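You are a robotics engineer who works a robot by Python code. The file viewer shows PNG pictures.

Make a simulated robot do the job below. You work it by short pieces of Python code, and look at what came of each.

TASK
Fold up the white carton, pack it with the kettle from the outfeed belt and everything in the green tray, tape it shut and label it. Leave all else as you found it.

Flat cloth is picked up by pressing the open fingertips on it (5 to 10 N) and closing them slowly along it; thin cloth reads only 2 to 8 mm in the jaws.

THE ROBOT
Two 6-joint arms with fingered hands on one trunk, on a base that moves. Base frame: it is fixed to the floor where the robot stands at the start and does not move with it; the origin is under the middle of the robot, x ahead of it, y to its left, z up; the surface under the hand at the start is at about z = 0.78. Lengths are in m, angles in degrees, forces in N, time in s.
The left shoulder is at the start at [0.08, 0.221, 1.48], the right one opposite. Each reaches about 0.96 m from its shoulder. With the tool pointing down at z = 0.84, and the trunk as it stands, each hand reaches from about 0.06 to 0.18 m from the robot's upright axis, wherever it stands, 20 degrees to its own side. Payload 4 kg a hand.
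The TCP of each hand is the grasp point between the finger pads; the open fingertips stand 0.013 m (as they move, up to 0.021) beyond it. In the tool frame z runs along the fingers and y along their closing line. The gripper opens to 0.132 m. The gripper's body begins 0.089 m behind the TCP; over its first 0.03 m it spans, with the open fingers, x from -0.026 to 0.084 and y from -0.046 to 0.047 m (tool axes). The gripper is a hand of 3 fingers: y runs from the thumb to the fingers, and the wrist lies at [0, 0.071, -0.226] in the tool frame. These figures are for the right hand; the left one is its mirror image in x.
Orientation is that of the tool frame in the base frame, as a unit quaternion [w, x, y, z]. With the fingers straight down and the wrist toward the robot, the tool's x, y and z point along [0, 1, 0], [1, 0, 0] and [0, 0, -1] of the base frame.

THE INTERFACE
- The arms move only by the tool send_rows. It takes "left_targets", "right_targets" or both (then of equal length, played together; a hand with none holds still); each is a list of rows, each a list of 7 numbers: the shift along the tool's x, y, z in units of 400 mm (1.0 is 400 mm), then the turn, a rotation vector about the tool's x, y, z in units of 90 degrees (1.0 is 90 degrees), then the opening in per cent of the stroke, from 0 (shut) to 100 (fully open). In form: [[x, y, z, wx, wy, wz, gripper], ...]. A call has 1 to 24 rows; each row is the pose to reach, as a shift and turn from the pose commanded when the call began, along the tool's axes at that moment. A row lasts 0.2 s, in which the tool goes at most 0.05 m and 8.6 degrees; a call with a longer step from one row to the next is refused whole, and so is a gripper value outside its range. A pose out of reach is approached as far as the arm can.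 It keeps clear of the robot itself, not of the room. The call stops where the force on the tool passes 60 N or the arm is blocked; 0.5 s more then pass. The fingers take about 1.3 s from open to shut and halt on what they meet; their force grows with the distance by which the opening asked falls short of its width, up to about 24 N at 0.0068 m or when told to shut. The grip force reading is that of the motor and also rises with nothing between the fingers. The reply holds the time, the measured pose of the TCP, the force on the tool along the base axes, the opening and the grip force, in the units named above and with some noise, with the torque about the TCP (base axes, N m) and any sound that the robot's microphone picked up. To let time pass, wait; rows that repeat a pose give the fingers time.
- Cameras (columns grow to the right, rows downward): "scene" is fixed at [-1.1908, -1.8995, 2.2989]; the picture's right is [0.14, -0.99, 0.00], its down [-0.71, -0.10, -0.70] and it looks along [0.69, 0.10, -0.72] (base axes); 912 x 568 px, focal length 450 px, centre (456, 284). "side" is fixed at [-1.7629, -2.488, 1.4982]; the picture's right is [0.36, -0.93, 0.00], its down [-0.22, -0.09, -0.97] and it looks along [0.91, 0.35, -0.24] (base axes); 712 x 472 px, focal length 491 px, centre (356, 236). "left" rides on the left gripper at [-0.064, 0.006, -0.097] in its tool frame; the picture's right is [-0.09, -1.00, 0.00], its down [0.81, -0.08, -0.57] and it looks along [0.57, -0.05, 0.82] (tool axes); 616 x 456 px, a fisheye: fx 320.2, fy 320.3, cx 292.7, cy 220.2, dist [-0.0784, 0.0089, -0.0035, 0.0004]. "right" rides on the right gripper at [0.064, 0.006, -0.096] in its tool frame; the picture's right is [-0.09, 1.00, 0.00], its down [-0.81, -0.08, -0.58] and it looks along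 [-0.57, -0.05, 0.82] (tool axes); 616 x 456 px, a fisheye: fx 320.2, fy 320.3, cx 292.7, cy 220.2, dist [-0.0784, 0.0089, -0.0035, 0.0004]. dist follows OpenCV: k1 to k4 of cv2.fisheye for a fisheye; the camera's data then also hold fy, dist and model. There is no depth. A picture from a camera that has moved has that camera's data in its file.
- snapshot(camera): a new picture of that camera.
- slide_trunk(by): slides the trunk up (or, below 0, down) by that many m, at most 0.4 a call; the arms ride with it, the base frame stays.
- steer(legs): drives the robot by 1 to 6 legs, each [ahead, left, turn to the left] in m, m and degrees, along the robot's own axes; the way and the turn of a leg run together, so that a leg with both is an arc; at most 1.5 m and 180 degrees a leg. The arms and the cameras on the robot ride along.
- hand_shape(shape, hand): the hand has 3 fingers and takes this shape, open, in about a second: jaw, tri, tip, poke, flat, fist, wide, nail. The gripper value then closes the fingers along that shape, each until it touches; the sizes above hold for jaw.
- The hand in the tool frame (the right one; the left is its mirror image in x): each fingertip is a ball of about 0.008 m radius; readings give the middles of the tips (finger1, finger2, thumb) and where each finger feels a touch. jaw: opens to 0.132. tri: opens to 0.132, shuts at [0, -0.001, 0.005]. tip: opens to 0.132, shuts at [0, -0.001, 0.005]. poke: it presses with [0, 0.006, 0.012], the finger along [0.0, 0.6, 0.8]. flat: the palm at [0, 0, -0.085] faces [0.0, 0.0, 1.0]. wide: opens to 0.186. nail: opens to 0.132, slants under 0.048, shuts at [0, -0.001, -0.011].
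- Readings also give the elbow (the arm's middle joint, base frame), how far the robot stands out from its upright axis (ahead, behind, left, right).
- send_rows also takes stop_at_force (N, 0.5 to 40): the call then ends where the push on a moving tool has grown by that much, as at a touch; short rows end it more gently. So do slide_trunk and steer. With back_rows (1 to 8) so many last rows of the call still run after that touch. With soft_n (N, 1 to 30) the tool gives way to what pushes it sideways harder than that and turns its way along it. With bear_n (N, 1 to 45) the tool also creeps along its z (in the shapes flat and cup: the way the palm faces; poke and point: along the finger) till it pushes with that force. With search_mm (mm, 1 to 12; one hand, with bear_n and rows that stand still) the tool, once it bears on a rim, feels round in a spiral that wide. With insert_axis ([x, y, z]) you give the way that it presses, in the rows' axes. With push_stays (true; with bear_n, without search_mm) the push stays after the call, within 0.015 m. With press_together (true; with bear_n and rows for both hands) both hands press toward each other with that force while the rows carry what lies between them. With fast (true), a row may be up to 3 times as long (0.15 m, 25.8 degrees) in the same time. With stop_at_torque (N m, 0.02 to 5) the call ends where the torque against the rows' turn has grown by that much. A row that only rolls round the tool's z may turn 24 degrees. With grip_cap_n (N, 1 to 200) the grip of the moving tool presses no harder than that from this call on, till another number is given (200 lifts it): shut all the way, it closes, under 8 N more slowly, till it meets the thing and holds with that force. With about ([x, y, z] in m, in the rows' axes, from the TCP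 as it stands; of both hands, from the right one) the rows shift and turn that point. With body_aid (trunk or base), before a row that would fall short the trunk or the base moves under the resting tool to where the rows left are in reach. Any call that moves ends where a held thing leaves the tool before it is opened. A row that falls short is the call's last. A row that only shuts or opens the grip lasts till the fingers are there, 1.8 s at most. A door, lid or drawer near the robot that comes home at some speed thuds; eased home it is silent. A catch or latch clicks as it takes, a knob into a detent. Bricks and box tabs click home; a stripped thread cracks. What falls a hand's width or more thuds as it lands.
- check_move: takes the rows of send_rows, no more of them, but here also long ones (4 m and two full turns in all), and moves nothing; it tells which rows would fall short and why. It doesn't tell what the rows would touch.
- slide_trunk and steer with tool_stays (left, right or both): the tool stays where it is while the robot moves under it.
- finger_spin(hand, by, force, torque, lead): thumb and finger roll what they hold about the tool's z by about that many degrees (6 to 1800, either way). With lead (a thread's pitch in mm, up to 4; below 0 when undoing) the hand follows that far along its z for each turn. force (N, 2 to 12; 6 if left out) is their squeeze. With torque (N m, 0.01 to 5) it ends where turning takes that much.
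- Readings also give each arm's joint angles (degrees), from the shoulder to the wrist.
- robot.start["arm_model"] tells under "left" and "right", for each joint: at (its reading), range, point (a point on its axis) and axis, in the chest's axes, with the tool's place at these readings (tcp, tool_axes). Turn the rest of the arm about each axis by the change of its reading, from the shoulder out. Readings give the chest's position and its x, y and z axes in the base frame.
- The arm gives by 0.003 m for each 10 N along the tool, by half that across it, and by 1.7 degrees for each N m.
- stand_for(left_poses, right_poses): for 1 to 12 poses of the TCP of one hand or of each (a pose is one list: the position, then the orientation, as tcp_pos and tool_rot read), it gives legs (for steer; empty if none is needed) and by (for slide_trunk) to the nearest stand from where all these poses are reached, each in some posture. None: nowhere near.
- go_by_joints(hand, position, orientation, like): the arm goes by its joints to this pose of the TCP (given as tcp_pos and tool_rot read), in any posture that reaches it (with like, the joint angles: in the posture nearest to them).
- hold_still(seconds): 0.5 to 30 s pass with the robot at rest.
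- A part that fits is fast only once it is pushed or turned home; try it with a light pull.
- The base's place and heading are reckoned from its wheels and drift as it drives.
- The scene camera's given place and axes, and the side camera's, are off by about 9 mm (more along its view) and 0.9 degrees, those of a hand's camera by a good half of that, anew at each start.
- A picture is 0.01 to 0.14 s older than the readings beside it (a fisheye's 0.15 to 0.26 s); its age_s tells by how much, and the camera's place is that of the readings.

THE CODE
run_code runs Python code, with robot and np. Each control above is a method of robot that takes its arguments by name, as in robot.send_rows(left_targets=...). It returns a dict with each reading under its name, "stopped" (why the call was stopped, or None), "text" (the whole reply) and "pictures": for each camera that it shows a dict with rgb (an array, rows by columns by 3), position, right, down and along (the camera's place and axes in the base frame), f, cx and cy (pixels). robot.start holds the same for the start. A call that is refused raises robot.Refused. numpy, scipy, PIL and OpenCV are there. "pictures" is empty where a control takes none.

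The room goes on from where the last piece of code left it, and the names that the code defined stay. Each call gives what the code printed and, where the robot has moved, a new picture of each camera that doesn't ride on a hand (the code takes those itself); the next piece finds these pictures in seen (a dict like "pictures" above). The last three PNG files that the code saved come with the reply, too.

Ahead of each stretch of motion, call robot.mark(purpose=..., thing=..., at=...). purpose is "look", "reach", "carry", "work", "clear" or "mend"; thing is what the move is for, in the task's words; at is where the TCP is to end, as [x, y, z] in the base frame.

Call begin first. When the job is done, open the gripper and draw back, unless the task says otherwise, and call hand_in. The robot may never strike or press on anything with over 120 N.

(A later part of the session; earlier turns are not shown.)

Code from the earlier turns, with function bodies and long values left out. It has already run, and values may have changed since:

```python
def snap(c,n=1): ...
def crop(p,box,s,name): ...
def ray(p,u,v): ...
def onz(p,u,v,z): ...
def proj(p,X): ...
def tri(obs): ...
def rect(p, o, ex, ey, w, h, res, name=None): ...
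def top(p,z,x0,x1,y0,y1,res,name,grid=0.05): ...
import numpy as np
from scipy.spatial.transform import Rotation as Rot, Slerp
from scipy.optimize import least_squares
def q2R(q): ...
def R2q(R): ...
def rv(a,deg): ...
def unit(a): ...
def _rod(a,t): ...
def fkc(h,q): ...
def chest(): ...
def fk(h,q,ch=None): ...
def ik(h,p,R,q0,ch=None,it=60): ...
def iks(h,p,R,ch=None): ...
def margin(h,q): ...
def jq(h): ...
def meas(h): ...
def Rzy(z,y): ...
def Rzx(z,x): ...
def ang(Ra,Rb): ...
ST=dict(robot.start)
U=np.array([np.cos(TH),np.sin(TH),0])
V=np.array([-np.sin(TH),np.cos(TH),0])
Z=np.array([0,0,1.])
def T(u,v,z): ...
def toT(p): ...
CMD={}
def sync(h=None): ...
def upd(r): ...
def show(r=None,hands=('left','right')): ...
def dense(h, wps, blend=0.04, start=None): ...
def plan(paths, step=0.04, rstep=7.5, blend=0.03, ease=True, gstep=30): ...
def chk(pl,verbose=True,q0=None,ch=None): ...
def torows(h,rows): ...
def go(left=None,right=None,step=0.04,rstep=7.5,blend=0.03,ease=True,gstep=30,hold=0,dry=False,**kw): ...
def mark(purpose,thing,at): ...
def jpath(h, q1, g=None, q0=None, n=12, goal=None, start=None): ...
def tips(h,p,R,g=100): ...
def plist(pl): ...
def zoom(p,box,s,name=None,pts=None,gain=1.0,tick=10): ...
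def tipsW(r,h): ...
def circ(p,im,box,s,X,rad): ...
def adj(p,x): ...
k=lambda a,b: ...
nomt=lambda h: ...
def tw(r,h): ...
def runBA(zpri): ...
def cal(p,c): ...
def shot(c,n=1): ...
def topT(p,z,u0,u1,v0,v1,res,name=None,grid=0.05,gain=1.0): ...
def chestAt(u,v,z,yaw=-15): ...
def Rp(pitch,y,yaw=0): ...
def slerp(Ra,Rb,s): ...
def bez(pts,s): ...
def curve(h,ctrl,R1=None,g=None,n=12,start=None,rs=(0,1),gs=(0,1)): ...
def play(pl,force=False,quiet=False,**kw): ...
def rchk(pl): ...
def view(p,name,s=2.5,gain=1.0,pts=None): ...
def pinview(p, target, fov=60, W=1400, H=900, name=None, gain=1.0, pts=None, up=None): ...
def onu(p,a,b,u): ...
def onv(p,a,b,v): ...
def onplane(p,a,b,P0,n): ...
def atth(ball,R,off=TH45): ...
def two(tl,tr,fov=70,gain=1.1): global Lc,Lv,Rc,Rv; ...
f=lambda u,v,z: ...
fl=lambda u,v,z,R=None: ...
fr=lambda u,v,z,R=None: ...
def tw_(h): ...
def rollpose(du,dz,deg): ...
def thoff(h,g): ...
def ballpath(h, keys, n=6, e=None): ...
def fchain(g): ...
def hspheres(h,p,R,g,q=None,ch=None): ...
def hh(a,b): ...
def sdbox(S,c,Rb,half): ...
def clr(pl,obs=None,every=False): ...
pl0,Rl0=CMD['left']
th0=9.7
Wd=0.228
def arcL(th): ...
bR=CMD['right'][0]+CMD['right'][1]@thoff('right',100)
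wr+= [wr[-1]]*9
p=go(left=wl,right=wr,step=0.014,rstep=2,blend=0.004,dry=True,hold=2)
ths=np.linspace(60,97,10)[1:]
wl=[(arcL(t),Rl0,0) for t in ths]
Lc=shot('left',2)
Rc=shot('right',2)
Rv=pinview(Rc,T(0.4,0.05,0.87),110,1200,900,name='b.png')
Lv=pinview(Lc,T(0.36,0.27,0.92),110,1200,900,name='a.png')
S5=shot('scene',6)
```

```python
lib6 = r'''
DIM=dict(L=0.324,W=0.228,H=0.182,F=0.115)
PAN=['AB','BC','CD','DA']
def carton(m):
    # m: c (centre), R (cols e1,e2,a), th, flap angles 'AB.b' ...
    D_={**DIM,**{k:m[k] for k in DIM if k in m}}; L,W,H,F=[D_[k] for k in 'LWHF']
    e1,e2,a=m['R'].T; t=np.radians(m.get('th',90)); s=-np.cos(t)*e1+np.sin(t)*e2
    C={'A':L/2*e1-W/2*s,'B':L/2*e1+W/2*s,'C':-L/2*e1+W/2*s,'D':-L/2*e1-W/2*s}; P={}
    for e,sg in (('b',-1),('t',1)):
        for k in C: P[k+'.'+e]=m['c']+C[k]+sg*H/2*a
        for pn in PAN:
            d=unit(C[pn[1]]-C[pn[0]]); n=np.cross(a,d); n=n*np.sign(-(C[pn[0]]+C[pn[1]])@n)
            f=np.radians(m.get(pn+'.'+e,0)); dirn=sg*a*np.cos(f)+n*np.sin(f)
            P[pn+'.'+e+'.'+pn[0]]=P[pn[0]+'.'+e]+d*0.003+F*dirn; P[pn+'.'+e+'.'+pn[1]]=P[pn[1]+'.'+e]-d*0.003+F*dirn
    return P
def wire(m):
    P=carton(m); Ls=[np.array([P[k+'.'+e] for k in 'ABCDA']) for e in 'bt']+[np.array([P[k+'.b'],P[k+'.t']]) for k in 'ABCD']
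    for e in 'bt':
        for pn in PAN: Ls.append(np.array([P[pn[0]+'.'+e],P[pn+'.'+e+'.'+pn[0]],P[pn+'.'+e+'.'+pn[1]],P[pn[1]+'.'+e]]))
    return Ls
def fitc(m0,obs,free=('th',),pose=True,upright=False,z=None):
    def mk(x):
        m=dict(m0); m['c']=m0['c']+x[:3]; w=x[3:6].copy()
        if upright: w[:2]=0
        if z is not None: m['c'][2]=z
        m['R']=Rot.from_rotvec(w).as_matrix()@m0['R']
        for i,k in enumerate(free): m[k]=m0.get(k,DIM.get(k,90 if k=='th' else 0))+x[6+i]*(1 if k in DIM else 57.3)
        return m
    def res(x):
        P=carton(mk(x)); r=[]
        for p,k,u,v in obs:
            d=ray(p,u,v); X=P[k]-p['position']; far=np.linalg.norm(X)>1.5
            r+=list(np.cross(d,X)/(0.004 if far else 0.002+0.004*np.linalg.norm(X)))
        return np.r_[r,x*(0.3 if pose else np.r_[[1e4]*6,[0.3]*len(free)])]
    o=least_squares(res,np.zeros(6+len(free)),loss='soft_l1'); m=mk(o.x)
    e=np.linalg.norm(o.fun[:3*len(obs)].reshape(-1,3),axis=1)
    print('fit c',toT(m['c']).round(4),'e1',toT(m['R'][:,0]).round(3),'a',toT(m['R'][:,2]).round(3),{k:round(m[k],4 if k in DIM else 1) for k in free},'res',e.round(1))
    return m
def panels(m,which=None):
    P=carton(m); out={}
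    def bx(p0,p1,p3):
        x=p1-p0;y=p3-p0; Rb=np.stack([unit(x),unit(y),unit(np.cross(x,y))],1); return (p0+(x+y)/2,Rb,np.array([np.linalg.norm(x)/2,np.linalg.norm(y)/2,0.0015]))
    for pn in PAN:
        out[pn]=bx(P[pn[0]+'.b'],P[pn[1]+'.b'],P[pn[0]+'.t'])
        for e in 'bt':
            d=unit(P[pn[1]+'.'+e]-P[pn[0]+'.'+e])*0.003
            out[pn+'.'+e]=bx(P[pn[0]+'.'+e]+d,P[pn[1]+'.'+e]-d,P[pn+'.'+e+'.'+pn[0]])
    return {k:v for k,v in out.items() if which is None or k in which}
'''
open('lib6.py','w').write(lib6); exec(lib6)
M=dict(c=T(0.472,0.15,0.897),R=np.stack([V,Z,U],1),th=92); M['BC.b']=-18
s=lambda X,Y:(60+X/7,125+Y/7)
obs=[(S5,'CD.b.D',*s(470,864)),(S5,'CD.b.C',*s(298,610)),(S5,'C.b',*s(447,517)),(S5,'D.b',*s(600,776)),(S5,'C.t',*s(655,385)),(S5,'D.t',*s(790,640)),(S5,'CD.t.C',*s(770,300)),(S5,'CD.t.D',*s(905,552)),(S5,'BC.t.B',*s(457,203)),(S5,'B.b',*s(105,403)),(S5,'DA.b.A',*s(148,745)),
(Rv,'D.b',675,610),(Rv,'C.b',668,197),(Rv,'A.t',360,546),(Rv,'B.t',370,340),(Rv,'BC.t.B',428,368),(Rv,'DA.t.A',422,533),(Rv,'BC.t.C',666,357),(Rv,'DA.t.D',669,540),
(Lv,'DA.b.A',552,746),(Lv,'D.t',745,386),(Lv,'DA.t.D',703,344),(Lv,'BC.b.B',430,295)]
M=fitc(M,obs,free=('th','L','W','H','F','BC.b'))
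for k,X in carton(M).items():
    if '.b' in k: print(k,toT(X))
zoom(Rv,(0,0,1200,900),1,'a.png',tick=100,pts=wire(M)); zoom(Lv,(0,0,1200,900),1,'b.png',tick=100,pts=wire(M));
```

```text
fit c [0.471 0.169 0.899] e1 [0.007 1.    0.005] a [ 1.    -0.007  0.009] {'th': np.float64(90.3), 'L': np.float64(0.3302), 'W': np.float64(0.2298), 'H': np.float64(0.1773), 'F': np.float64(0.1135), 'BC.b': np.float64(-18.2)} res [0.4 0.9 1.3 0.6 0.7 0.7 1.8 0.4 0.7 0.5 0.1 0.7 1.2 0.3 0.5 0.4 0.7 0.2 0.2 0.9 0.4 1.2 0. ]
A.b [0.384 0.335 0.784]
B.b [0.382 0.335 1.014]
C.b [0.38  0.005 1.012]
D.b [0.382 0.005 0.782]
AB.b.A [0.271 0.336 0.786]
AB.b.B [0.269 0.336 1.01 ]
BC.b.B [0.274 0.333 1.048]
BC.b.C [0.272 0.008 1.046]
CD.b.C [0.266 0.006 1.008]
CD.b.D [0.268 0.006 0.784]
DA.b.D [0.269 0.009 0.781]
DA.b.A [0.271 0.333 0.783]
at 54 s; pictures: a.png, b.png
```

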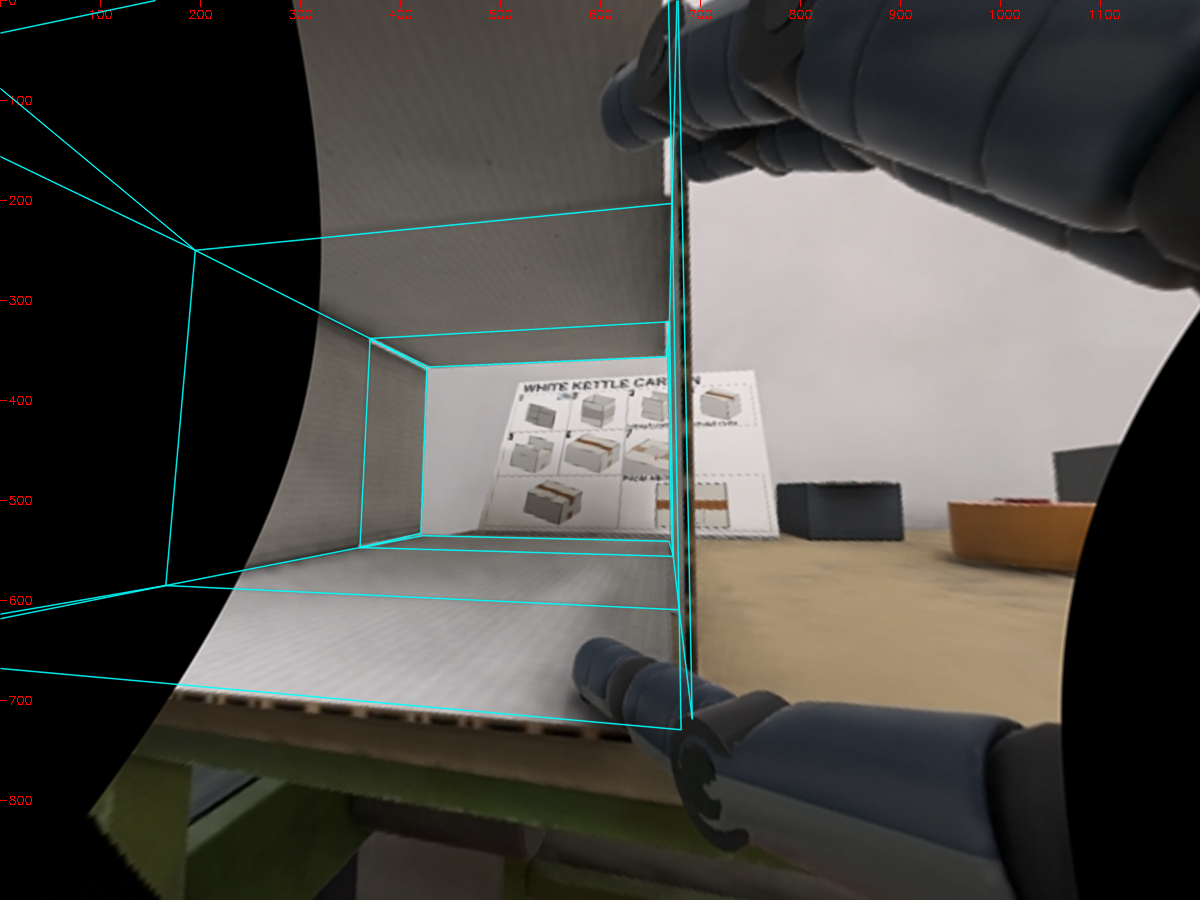

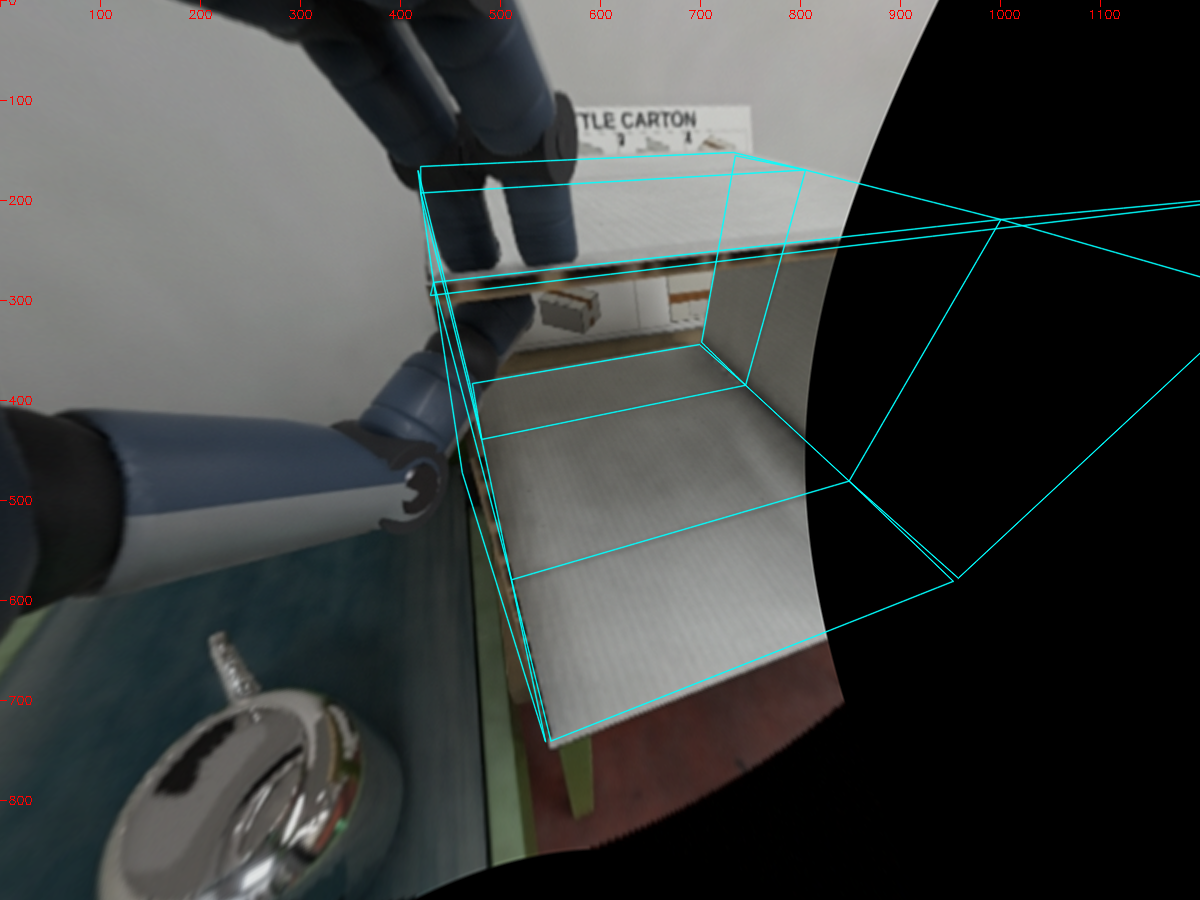

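```python
DIM.update(L=0.329,W=0.229,H=0.179,F=0.114)
for k in 'LWHF': M.pop(k,None)
RR=Rp(-28,-V); pg=T(0.303,0.006,0.958); pre=pg-RR[:,2]*0.068
p1=CMD['right'][0]+T(-0.03,-0.008,0.012)
q1,_=ik('right',p1,CMD['right'][1],jq('right'))
sol=iks('right',pre,RR); print(sol); qg=[q for q in sol if q[4]<0][0]
w=[(p1,CMD['right'][1],90)]+curve('right',[T(0.215,0.0,0.91),pre],RR,42,start=(p1,CMD['right'][1],90))+[(pg,RR,42)]
p=go(right=w,step=0.03,blend=0.012,dry=True); b=clr(p,panels(M,['CD.b','DA.b','BC.b'])); rchk(p); plist(p)
```

```text
[array([-27.29 ,  -6.703,  47.132, -15.576,  71.901,  82.003]), array([-27.272,  -6.699,  47.143, 164.398, -71.884, -97.979])]
 chk right 16 rows err 0.0002  margin 1 jump 6 end [-21.  -4.  53. 157. -65. -90.]
 clear: {'hands': (0.238, 'row', 15, 'sph', 26, 8), 'r-BC.b': (0.061, 'row', 15, 'sph', 0), 'r-CD.b': (0.006, 'row', 0, 'sph', 2), 'r-DA.b': (0.009, 'row', 0, 'sph', 0), 'r-table': (0.016, 'row', 0, 'sph', 0)}
 RCHK: every row is in reach
right fingertips at the last pose, as now bent (base frame): [[0.276, -0.142, 0.969], [0.287, -0.145, 0.948], [0.318, 0.001, 0.958]]
r [0.247 0.012 0.869] f [0.236 0.004 0.94 ] th [0.266 0.026 0.801] g97 [  -6.  -17.   71.  104.  -28. -120.]
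r [0.227 0.006 0.878] f [ 0.218 -0.003  0.944] th [0.245 0.021 0.815] g89 [  -5.  -20.   74.  103.  -30. -118.]
r [0.224 0.005 0.884] f [ 0.217 -0.011  0.946] th [0.24  0.027 0.826] g85 [  -4.  -20.   72.  107.  -35. -117.]
r [0.223 0.004 0.89 ] f [ 0.218 -0.019  0.946] th [0.237 0.032 0.836] g81 [  -4.  -19.   70.  112.  -40. -115.]
r [0.223 0.004 0.895] f [ 0.22  -0.025  0.946] th [0.234 0.037 0.848] g76 [  -5.  -18.   67.  116.  -44. -114.]
r [0.223 0.003 0.9  ] f [ 0.222 -0.03   0.945] th [0.233 0.04  0.859] g72 [  -6.  -17.   65.  121.  -48. -112.]
r [0.224 0.003 0.904] f [ 0.224 -0.033  0.943] th [0.233 0.043 0.87 ] g68 [  -8.  -15.   62.  127.  -52. -110.]
r [0.226 0.003 0.908] f [ 0.227 -0.036  0.94 ] th [0.233 0.045 0.881] g63 [ -11.  -14.   59.  133.  -55. -109.]
r [0.228 0.003 0.912] f [ 0.23  -0.037  0.938] th [0.234 0.046 0.892] g59 [ -14.  -13.   56.  139.  -59. -107.]
r [0.231 0.004 0.916] f [ 0.234 -0.036  0.935] th [0.236 0.046 0.902] g55 [ -17.  -11.   54.  145.  -62. -105.]
r [0.234 0.004 0.92 ] f [ 0.238 -0.035  0.933] th [0.239 0.045 0.912] g51 [ -20.  -10.   51.  152.  -65. -103.]
r [0.238 0.005 0.923] f [ 0.243 -0.033  0.93 ] th [0.243 0.044 0.921] g46 [ -24.   -8.   49.  158.  -69. -101.]
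r [0.246 0.006 0.928] f [ 0.25 -0.03  0.93] th [0.25  0.042 0.929] g42 [-26.  -7.  48. 163. -71. -98.]
r [0.27  0.006 0.94 ] f [ 0.274 -0.03   0.943] th [0.274 0.042 0.943] g42 [-24.  -6.  50. 161. -69. -94.]
r [0.294 0.006 0.953] f [ 0.299 -0.03   0.956] th [0.299 0.042 0.956] g42 [-21.  -5.  53. 158. -66. -91.]
r [0.303 0.006 0.958] f [ 0.307 -0.03   0.96 ] th [0.307 0.042 0.96 ] g42 [-21.  -4.  53. 157. -65. -90.]
at 54 s; pictures: scene, side
```

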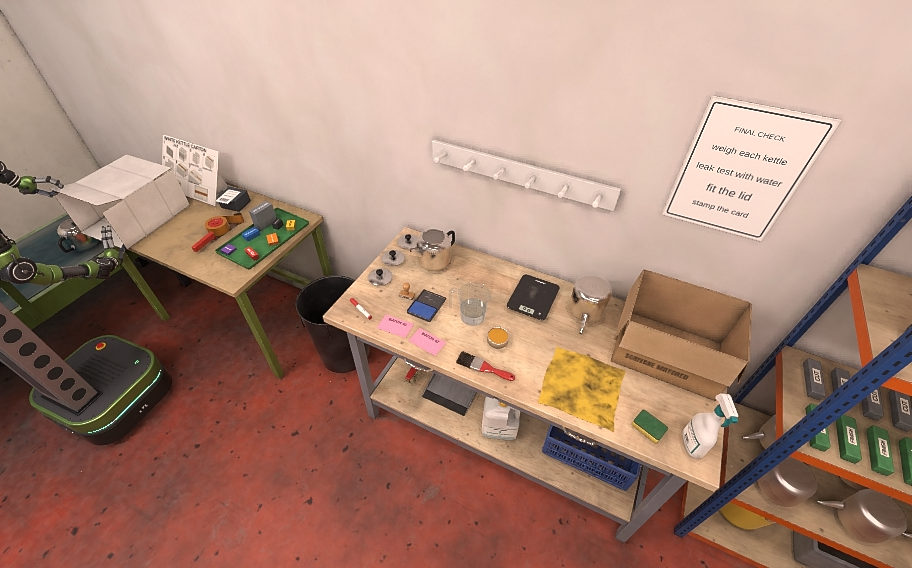

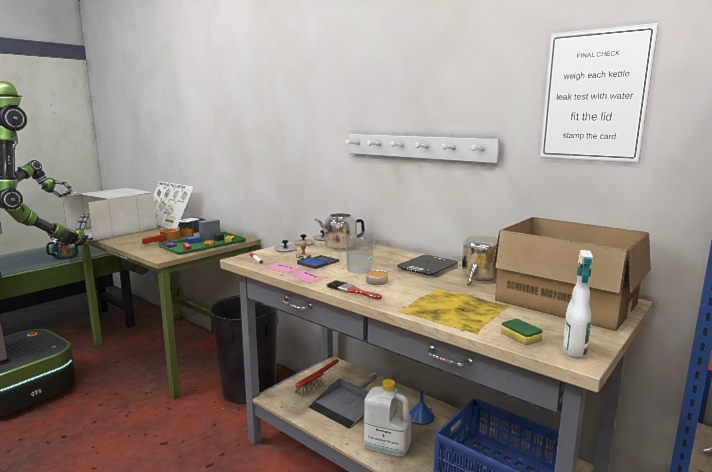

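```python
RR=Rp(-26,-V); pg=T(0.303,0.006,0.958); pre=T(0.243,0.006,0.952)
w=[(p1,CMD['right'][1],90)]+curve('right',[T(0.212,0.0,0.925),pre],RR,42,start=(p1,CMD['right'][1],90))+[(pg,RR,42)]
p=go(right=w,step=0.03,blend=0.012,dry=True); b=clr(p,panels(M,['CD.b','DA.b','BC.b']))
mark('reach','white carton: right short flap',pg)
r=play(p)
Rc=shot('right',2); Rv=pinview(Rc,T(0.33,0.006,0.94),110,1200,900,name='b.png',pts=wire(M))
```

```text
chk right 16 rows err 0.0002  margin 1 jump 7 end [-21.  -6.  57. 157. -62. -88.]
 clear: {'hands': (0.237, 'row', 15, 'sph', 26, 8), 'r-BC.b': (0.061, 'row', 15, 'sph', 0), 'r-CD.b': (0.006, 'row', 0, 'sph', 2), 'r-DA.b': (0.008, 'row', 0, 'sph', 0), 'r-table': (0.015, 'row', 0, 'sph', 0)}
 chk right 16 rows err 0.0002  margin 1 jump 7 end [-21.  -6.  57. 157. -62. -88.]
t 57.9 stopped: None
  right T [0.304 0.01  0.955] F(T) [-0.2 -0.1  0.1] tq [ 0.04  0.02 -0.02] w 0.0558 gf 0.0 q [-21.  -6.  56. 157. -63. -89.] err [ 0.9  4.2 -2.6] 0.8
   | left_touch: [[-0.0126, 0.0035, 0.0027], [0.0112, -0.0007, 0.0022], [0.0011, -0.0024, 0.0014]]
   | right_touch: [-, -, [-0.0061, -0.0354, -0.0631]]
   | right joints allow a turn about the tool's z of: [40.0, -30.0]
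at 58 s; pictures: scene, side, b.png
```

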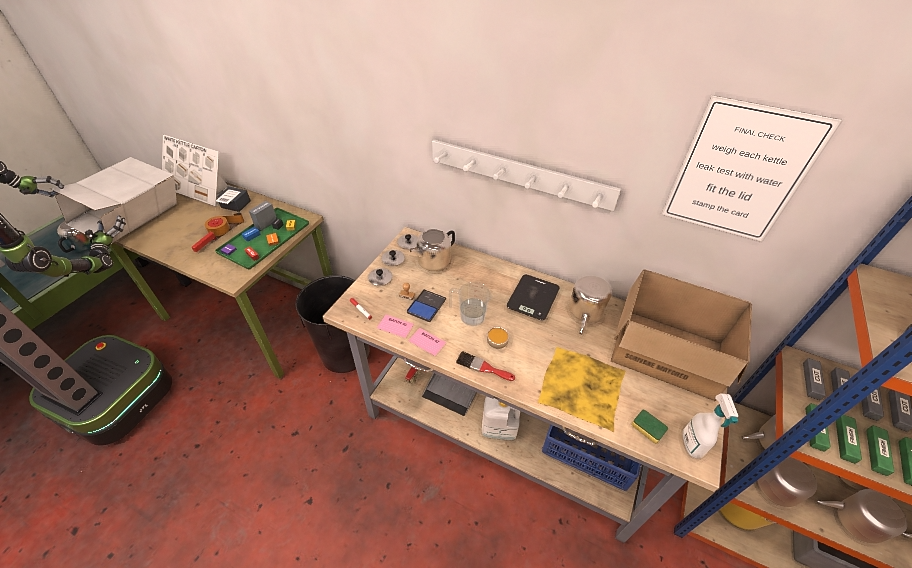

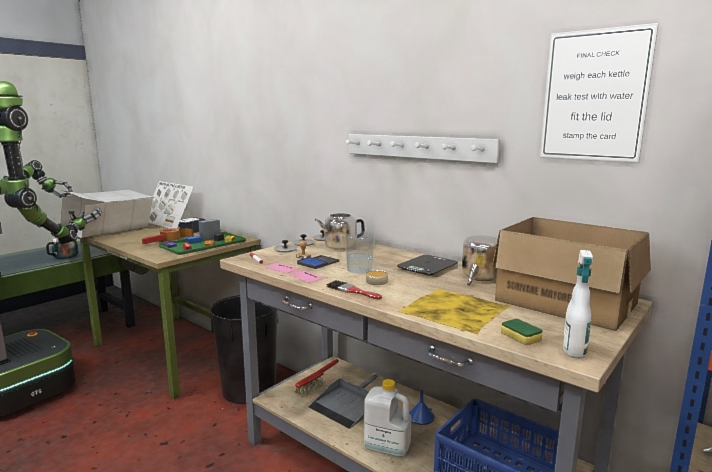

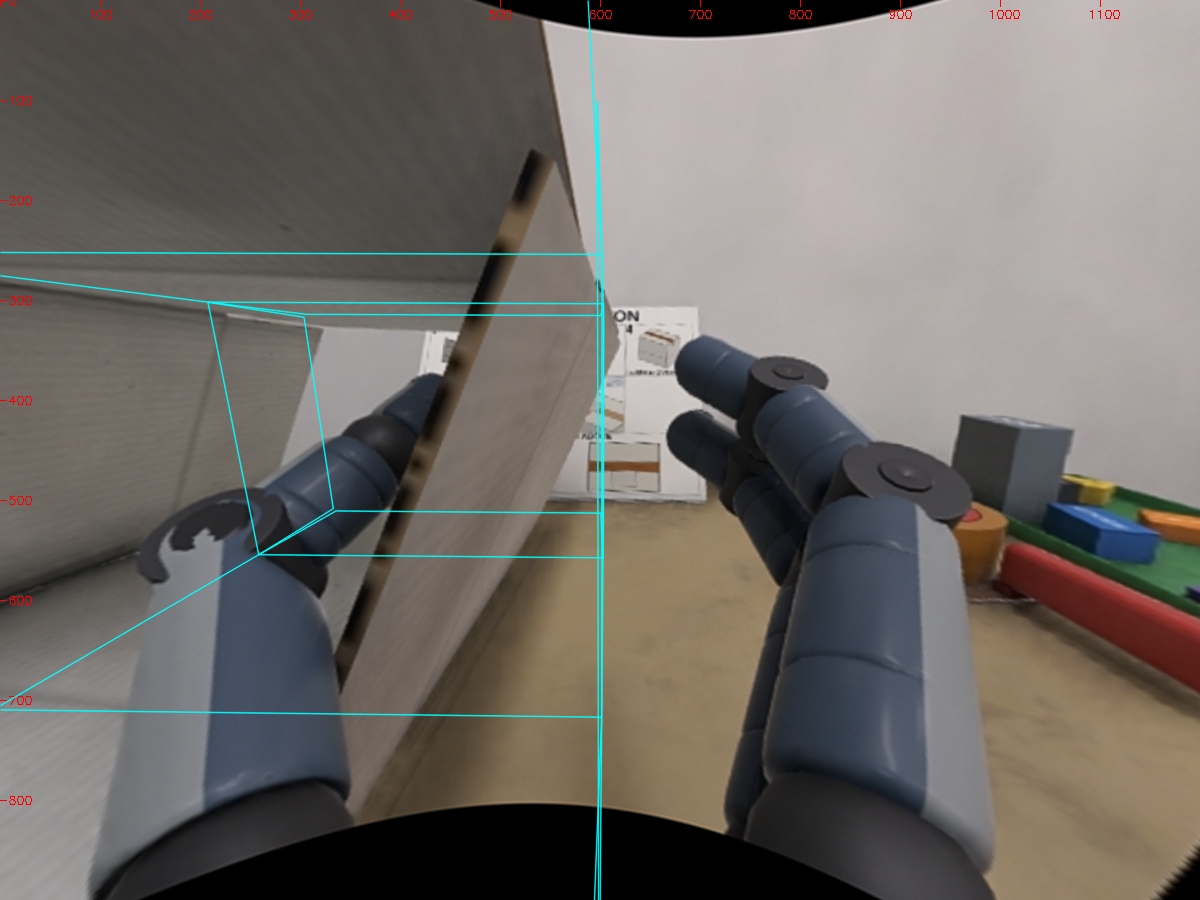

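```python
Lc=shot('left',2); Lv=pinview(Lc,T(0.36,0.29,0.92),110,1200,900,name='a.png')
S5=shot('scene',6); zoom(S5,(40,125,240,285),7,'c.png',tick=20); show()
```

```text
t 57.9 stopped: None
  left T [0.311 0.317 1.036] F(T) [ 1.1 -0.9 -2.3] tq [-0.01  0.07 -0.01] w 0.0108 gf 24.2 q [ 26.  -6. 117.  26. -99. -62.] err [-1.   2.1 -2. ] 0.2
  right T [0.304 0.01  0.955] F(T) [-0.2 -0.1  0.1] tq [ 0.04  0.02 -0.02] w 0.0558 gf 0.0 q [-21.  -6.  56. 157. -63. -89.] err [ 0.9  4.2 -2.6] 0.8
   | left_touch: [[-0.0126, 0.0035, 0.0027], [0.0112, -0.0007, 0.0022], [0.0011, -0.0024, 0.0014]]
   | right_touch: [-, -, [-0.0061, -0.0354, -0.0631]]
   | right joints allow a turn about the tool's z of: [40.0, -30.0]
at 58 s; pictures: a.png, c.png
```

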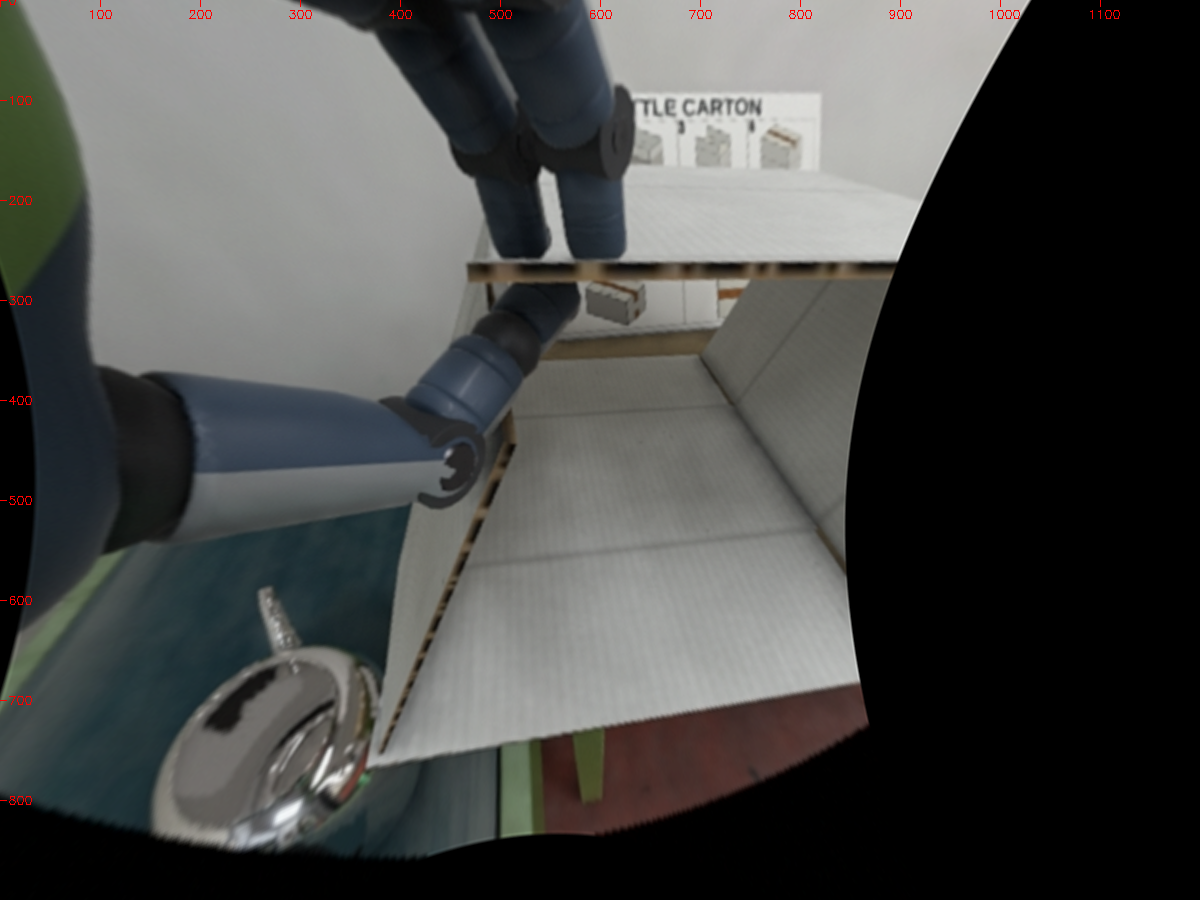

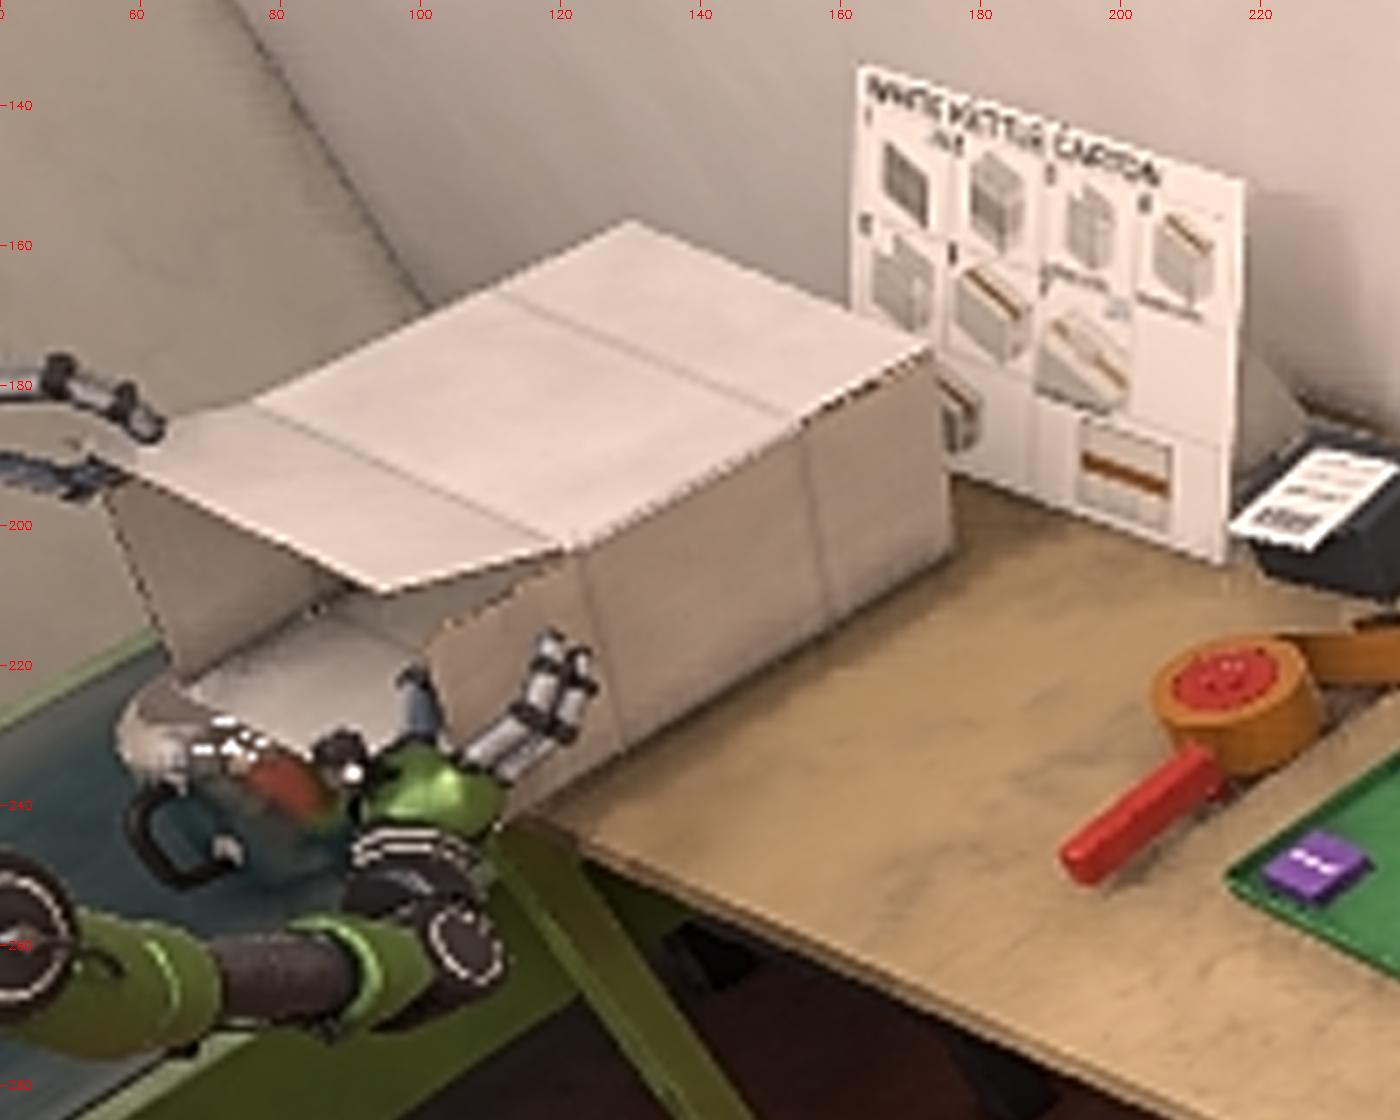

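```python
s=lambda X,Y:(40+X/7,125+Y/7)
obs=[(S5,'CD.b.C',*s(430,632)),(S5,'C.b',*s(578,548)),(S5,'D.b',*s(624,752)),(S5,'C.t',*s(803,422)),(S5,'D.t',*s(833,625)),(S5,'CD.t.C',*s(930,352)),(S5,'CD.t.D',*s(956,550)),(S5,'BC.t.B',*s(630,220)),(S5,'B.b',*s(250,401)),(S5,'DA.b.A',*s(182,688)),(S5,'BC.b.C',*s(385,592)),(S5,'A.b',*s(318,609)),
(Rv,'CD.b.C',542,158),(Rv,'C.b',599,283),(Rv,'B.t',229,314),(Rv,'BC.t.B',323,327),(Rv,'BC.t.C',620,335),
(Lv,'DA.b.A',372,767),(Lv,'D.b',817,528),(Lv,'D.t',737,404),(Lv,'DA.t.D',701,356),(Lv,'BC.b.B',469,272),(Lv,'AB.b.B',513,446)]
M['th']=68
M=fitc(M,obs,free=('th','BC.b','CD.b'))
for k,X in carton(M).items(): print(k,toT(X),end=' | ')
zoom(Rv,(0,0,1200,900),1,'a.png',tick=100,pts=wire(M)); zoom(Lv,(0,0,1200,900),1,'b.png',tick=100,pts=wire(M));
```

```text
fit c [0.463 0.209 0.897] e1 [0.064 0.997 0.048] a [ 0.998 -0.062 -0.025] {'th': np.float64(68.4), 'BC.b': np.float64(-17.7), 'CD.b': np.float64(-0.1)} res [2.7 1.1 0.5 0.6 0.4 0.6 0.7 1.  0.5 0.6 0.9 1.  1.2 1.4 0.6 0.9 1.1 1.6 0.6 0.9 1.  0.6 3. ]
A.b [0.385 0.426 0.803] | B.b [0.384 0.331 1.012] | C.b [0.363 0.003 0.996] | D.b [0.364 0.098 0.788] | AB.b.A [0.271 0.432 0.809] | AB.b.B [0.27  0.339 1.012] | BC.b.B [0.276 0.333 1.049] | BC.b.C [0.256 0.011 1.034] | CD.b.C [0.249 0.011 0.996] | CD.b.D [0.25  0.104 0.793] | DA.b.D [0.25  0.108 0.79 ] | DA.b.A [0.271 0.43  0.806] | A.t [0.563 0.415 0.799] | B.t [0.562 0.32  1.007] | C.t [ 0.542 -0.008  0.992] | D.t [0.542 0.087 0.783] | AB.t.A [0.677 0.406 0.799] | AB.t.B [0.676 0.314 1.002] | BC.t.B [0.676 0.31  1.004] | BC.t.C [ 0.655 -0.012  0.989] | CD.t.C [ 0.655 -0.014  0.986] | CD.t.D [0.656 0.078 0.783] | DA.t.D [0.656 0.083 0.78 ] | DA.t.A [0.677 0.405 0.796] |
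at 58 s; pictures: a.png, b.png
```

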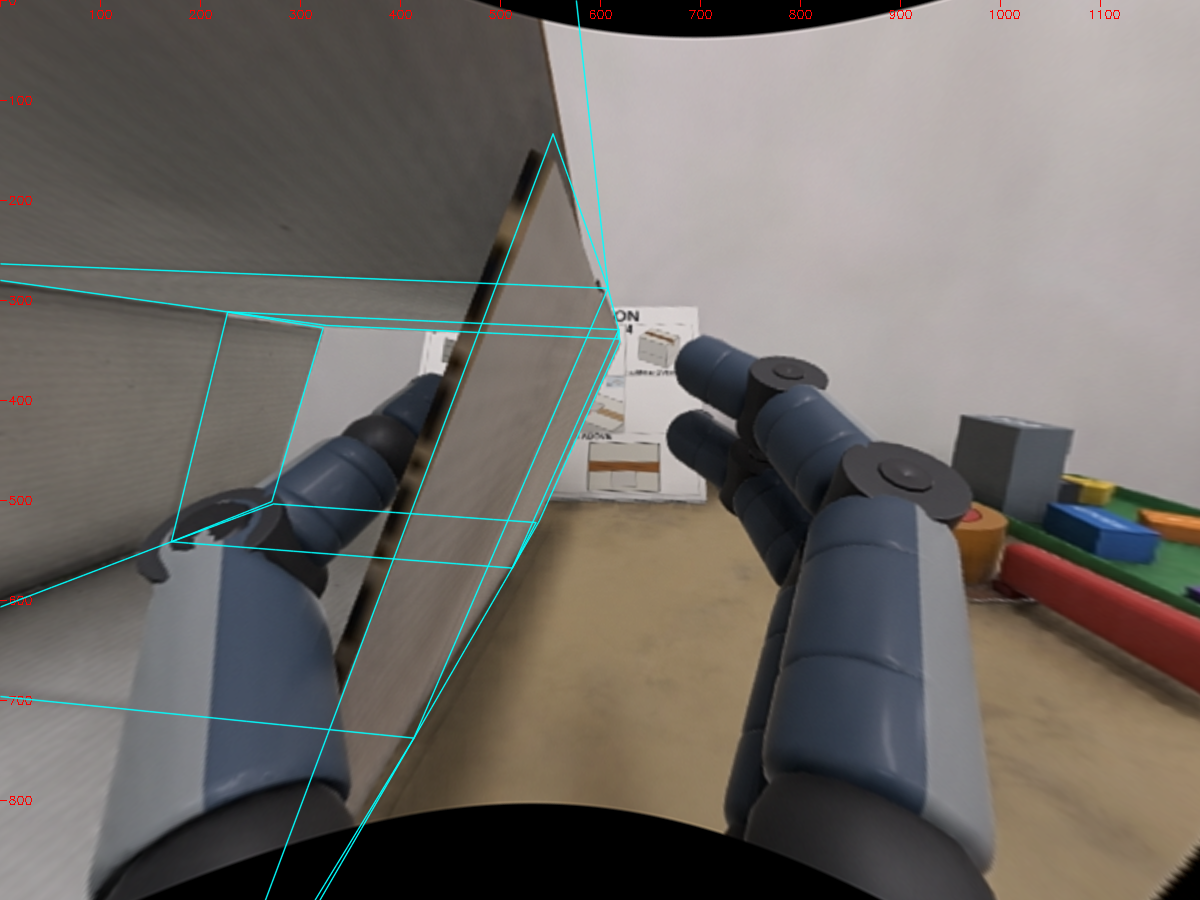

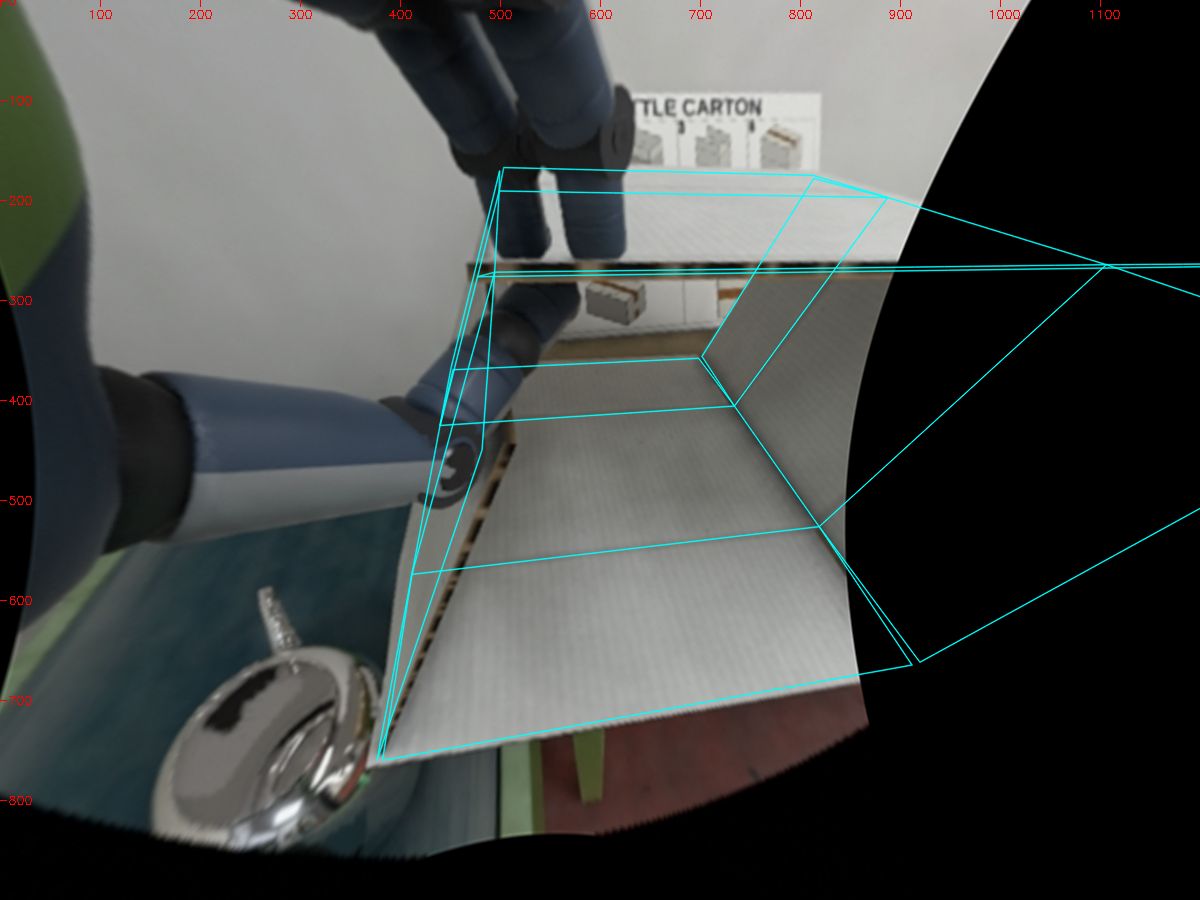

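```python
def chz(dz): c,C=chest(); return (c+dz*Z,C)
def Rroll(pitch,yaw,roll):
    # roll 0: y up ; +90: y to the right
    R=Rp(pitch,Z,yaw); return R@rv([0,0,1],roll)
print(toT(Rroll(0,0,90)[:,1]))
for dz in (0,-0.1):
  for z in (0.835,0.87):
    for pitch in (-20,0,20,40):
      for yaw,roll in ((0,90),(15,85),(20,95)):
        out=[]
        for v in (0.075,-0.06):
            q,e=ik('right',T(0.285,v,z),Rroll(pitch,yaw,roll),[-15,-10,70,130,-45,-100],chz(dz)); out.append((q.round(0),round(e,3)))
        if max(o[1] for o in out)<0.002 and min(margin('right',o[0]) for o in out)>4: print(dz,z,pitch,yaw,roll,out[0][0],out[1][0])
```

```text
[ 0. -1.  0.]
0 0.835 0 15 85 [-25.  -5.  52. 139. -48. -65.] [ 10.  -8.  55. 105. -70. -49.]
0 0.835 0 20 95 [-20.  -2.  45. 134. -61. -56.] [ 14.  -3.  47. 104. -81. -44.]
0 0.835 20 15 85 [-25. -13.  76.  99. -31. -12.] [  9. -16.  78.  83. -61. -12.]
0 0.835 20 20 95 [-20. -12.  73. 106. -41. -13.] [ 13. -13.  74.  87. -70. -10.]
0 0.835 40 15 85 [-23. -12.  88.  57. -41.  42.] [  5. -15.  90.  61. -65.  24.]
0 0.835 40 20 95 [-20. -12.  86.  68. -43.  37.] [  8. -14.  88.  67. -69.  24.]
0 0.87 -20 15 85 [-25.  14.  12. 150. -80. -94.] [  9.   5.  27. 118. -88. -78.]
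0 0.87 0 15 85 [-25. -10.  65. 133. -42. -57.] [ 10. -13.  68. 102. -68. -41.]
0 0.87 0 20 95 [-20.  -8.  60. 129. -55. -48.] [ 14.  -9.  62. 103. -79. -36.]
0 0.87 20 0 90 [-38. -15.  83. 155.  -7. -52.] [ -5. -22.  89.  97. -35.  -6.]
0 0.87 20 15 85 [-25. -16.  85.  88. -31.   0.] [  9. -18.  87.  80. -62.  -5.]
0 0.87 20 20 95 [-20. -15.  82.  98. -40.  -4.] [ 13. -16.  83.  85. -70.  -3.]
0 0.87 40 15 85 [-23. -13.  95.  51. -45.  49.] [  5. -17.  98.  58. -68.  29.]
0 0.87 40 20 95 [-20. -13.  94.  62. -46.  44.] [  8. -16.  95.  65. -71.  29.]
-0.1 0.835 -20 15 85 [-25.  -7.  59. 144. -57. -78.] [  9. -10.  62. 115. -78. -60.]
-0.1 0.835 -20 20 95 [-20.  -4.  54. 138. -70. -67.] [ 12.  -6.  55. 114. -90. -52.]
-0.1 0.835 0 15 85 [-25. -17.  84. 121. -34. -41.] [ 10. -20.  86.  97. -66. -28.]
-0.1 0.835 0 20 95 [-20. -15.  80. 121. -47. -35.] [ 14. -16.  81. 100. -77. -23.]
-0.1 0.835 20 15 85 [-25. -19.  99.  71. -33.  21.] [  9. -22. 102.  75. -64.   7.]
-0.1 0.835 20 20 95 [-20. -19.  97.  85. -39.  13.] [ 13. -20.  98.  81. -71.   8.]
-0.1 0.835 40 15 85 [-23. -15. 107.  44. -52.  60.] [  5. -18. 110.  55. -74.  39.]
-0.1 0.835 40 20 95 [-20. -15. 106.  54. -52.  56.] [  8. -18. 108.  62. -76.  39.]
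-0.1 0.87 -20 15 85 [-25. -11.  71. 141. -52. -73.] [  9. -14.  73. 114. -75. -53.]
-0.1 0.87 -20 20 95 [-20.  -9.  66. 136. -65. -61.] [ 12. -10.  68. 114. -87. -45.]
-0.1 0.87 0 15 85 [-25. -19.  92. 113. -32. -32.] [ 10. -22.  94.  95. -65. -22.]
-0.1 0.87 0 20 95 [-20. -18.  89. 116. -45. -28.] [ 14. -19.  90.  99. -76. -17.]
-0.1 0.87 20 15 85 [-25. -20. 106.  63. -35.  30.] [  9. -23. 108.  72. -65.  13.]
-0.1 0.87 20 20 95 [-20. -20. 104.  78. -40.  22.] [ 13. -22. 105.  79. -72.  14.]
-0.1 0.87 40 15 85 [-23. -15. 113.  42. -56.  64.] [  5. -19. 116.  54. -77.  44.]
-0.1 0.87 40 20 95 [-20. -15. 112.  51. -55.  62.] [  8. -18. 114.  61. -78.  44.]
at 58 s; pictures: none, as the robot has not moved
```

```python
sync('right')
RR=Rroll(0,13,95); pg=T(0.287,0.081,0.840)
w=curve('right',[T(0.285,0.035,0.93),pg],RR,40,n=8)
p=go(right=w,step=0.03,blend=0.012,dry=True); b=clr(p,panels(M,['CD.b','DA.b','BC.b']))
mark('reach','white carton: right short flap, low',pg)
r=play(p)
if not r['bad']:
    r=go(right=[(None,None,0)],gstep=100,ease=False)
    print(tw_('right'))
Rc=shot('right',2); Rv=pinview(Rc,T(0.33,0.06,0.86),110,1200,900,name='b.png',pts=wire(M))
```

```text
chk right 7 rows err 0.0002  margin 8 jump 6 end [-29.  -3.  48. 149. -53. -65.]
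 clear: {'hands': (0.233, 'row', 1, 'sph', 26, 8), 'r-BC.b': (0.049, 'row', 0, 'sph', 13), 'r-CD.b': (0.001, 'row', 0, 'sph', 10), 'r-DA.b': (0.041, 'row', 6, 'sph', 6), 'r-table': (0.033, 'row', 6, 'sph', 34)}
 chk right 7 rows err 0.0002  margin 8 jump 6 end [-29.  -3.  48. 149. -53. -65.]
t 59.8 stopped: None
  right T [0.288 0.079 0.84 ] F(T) [1.  0.3 0.3] tq [-0.05 -0.03  0.03] w 0.0536 gf 0.1 q [-29.  -4.  49. 150. -52. -66.] err [ 0.9 -1.6  0.3] 0.5
   | left_touch: [[-0.0115, 0.0033, 0.0027], [0.0108, -0.0013, 0.002], [0.001, -0.0036, 0.0014]]
   | right joints allow a turn about the tool's z of: [20.0, -50.0]
 chk right 1 rows err 0.0001  margin 15 jump 1 end [-29.  -3.  48. 149. -53. -65.]
t 62.1 stopped: None
  right T [0.288 0.079 0.84 ] F(T) [ 0.8 -0.4  0.5] tq [ 0.23  0.04 -0.17] w 0.0013 gf 23.9 q [-29.  -4.  49. 150. -52. -66.] err [ 1.2 -2.   0.4] 0.5
   | left_mean force: [0.13, -0.05, -1.52]
   | left_touch: [[-0.0116, 0.003, 0.003], [0.0113, -0.001, 0.0025], [0.0017, -0.0038, 0.001]]
   | right_mean force: [0.08, -0.19, 0.1]
   | right_touch: [[0.0143, 0.0093, 0.007], [-0.0085, -0.0011, 0.0068], [-0.0028, -0.0033, 0.0027]]
   | right joints allow a turn about the tool's z of: [20.0, -50.0]
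[array([0.297, 0.07 , 0.854]), array([0.294, 0.082, 0.832]), array([0.29 , 0.083, 0.838])]
at 62 s; pictures: scene, side, b.png
```

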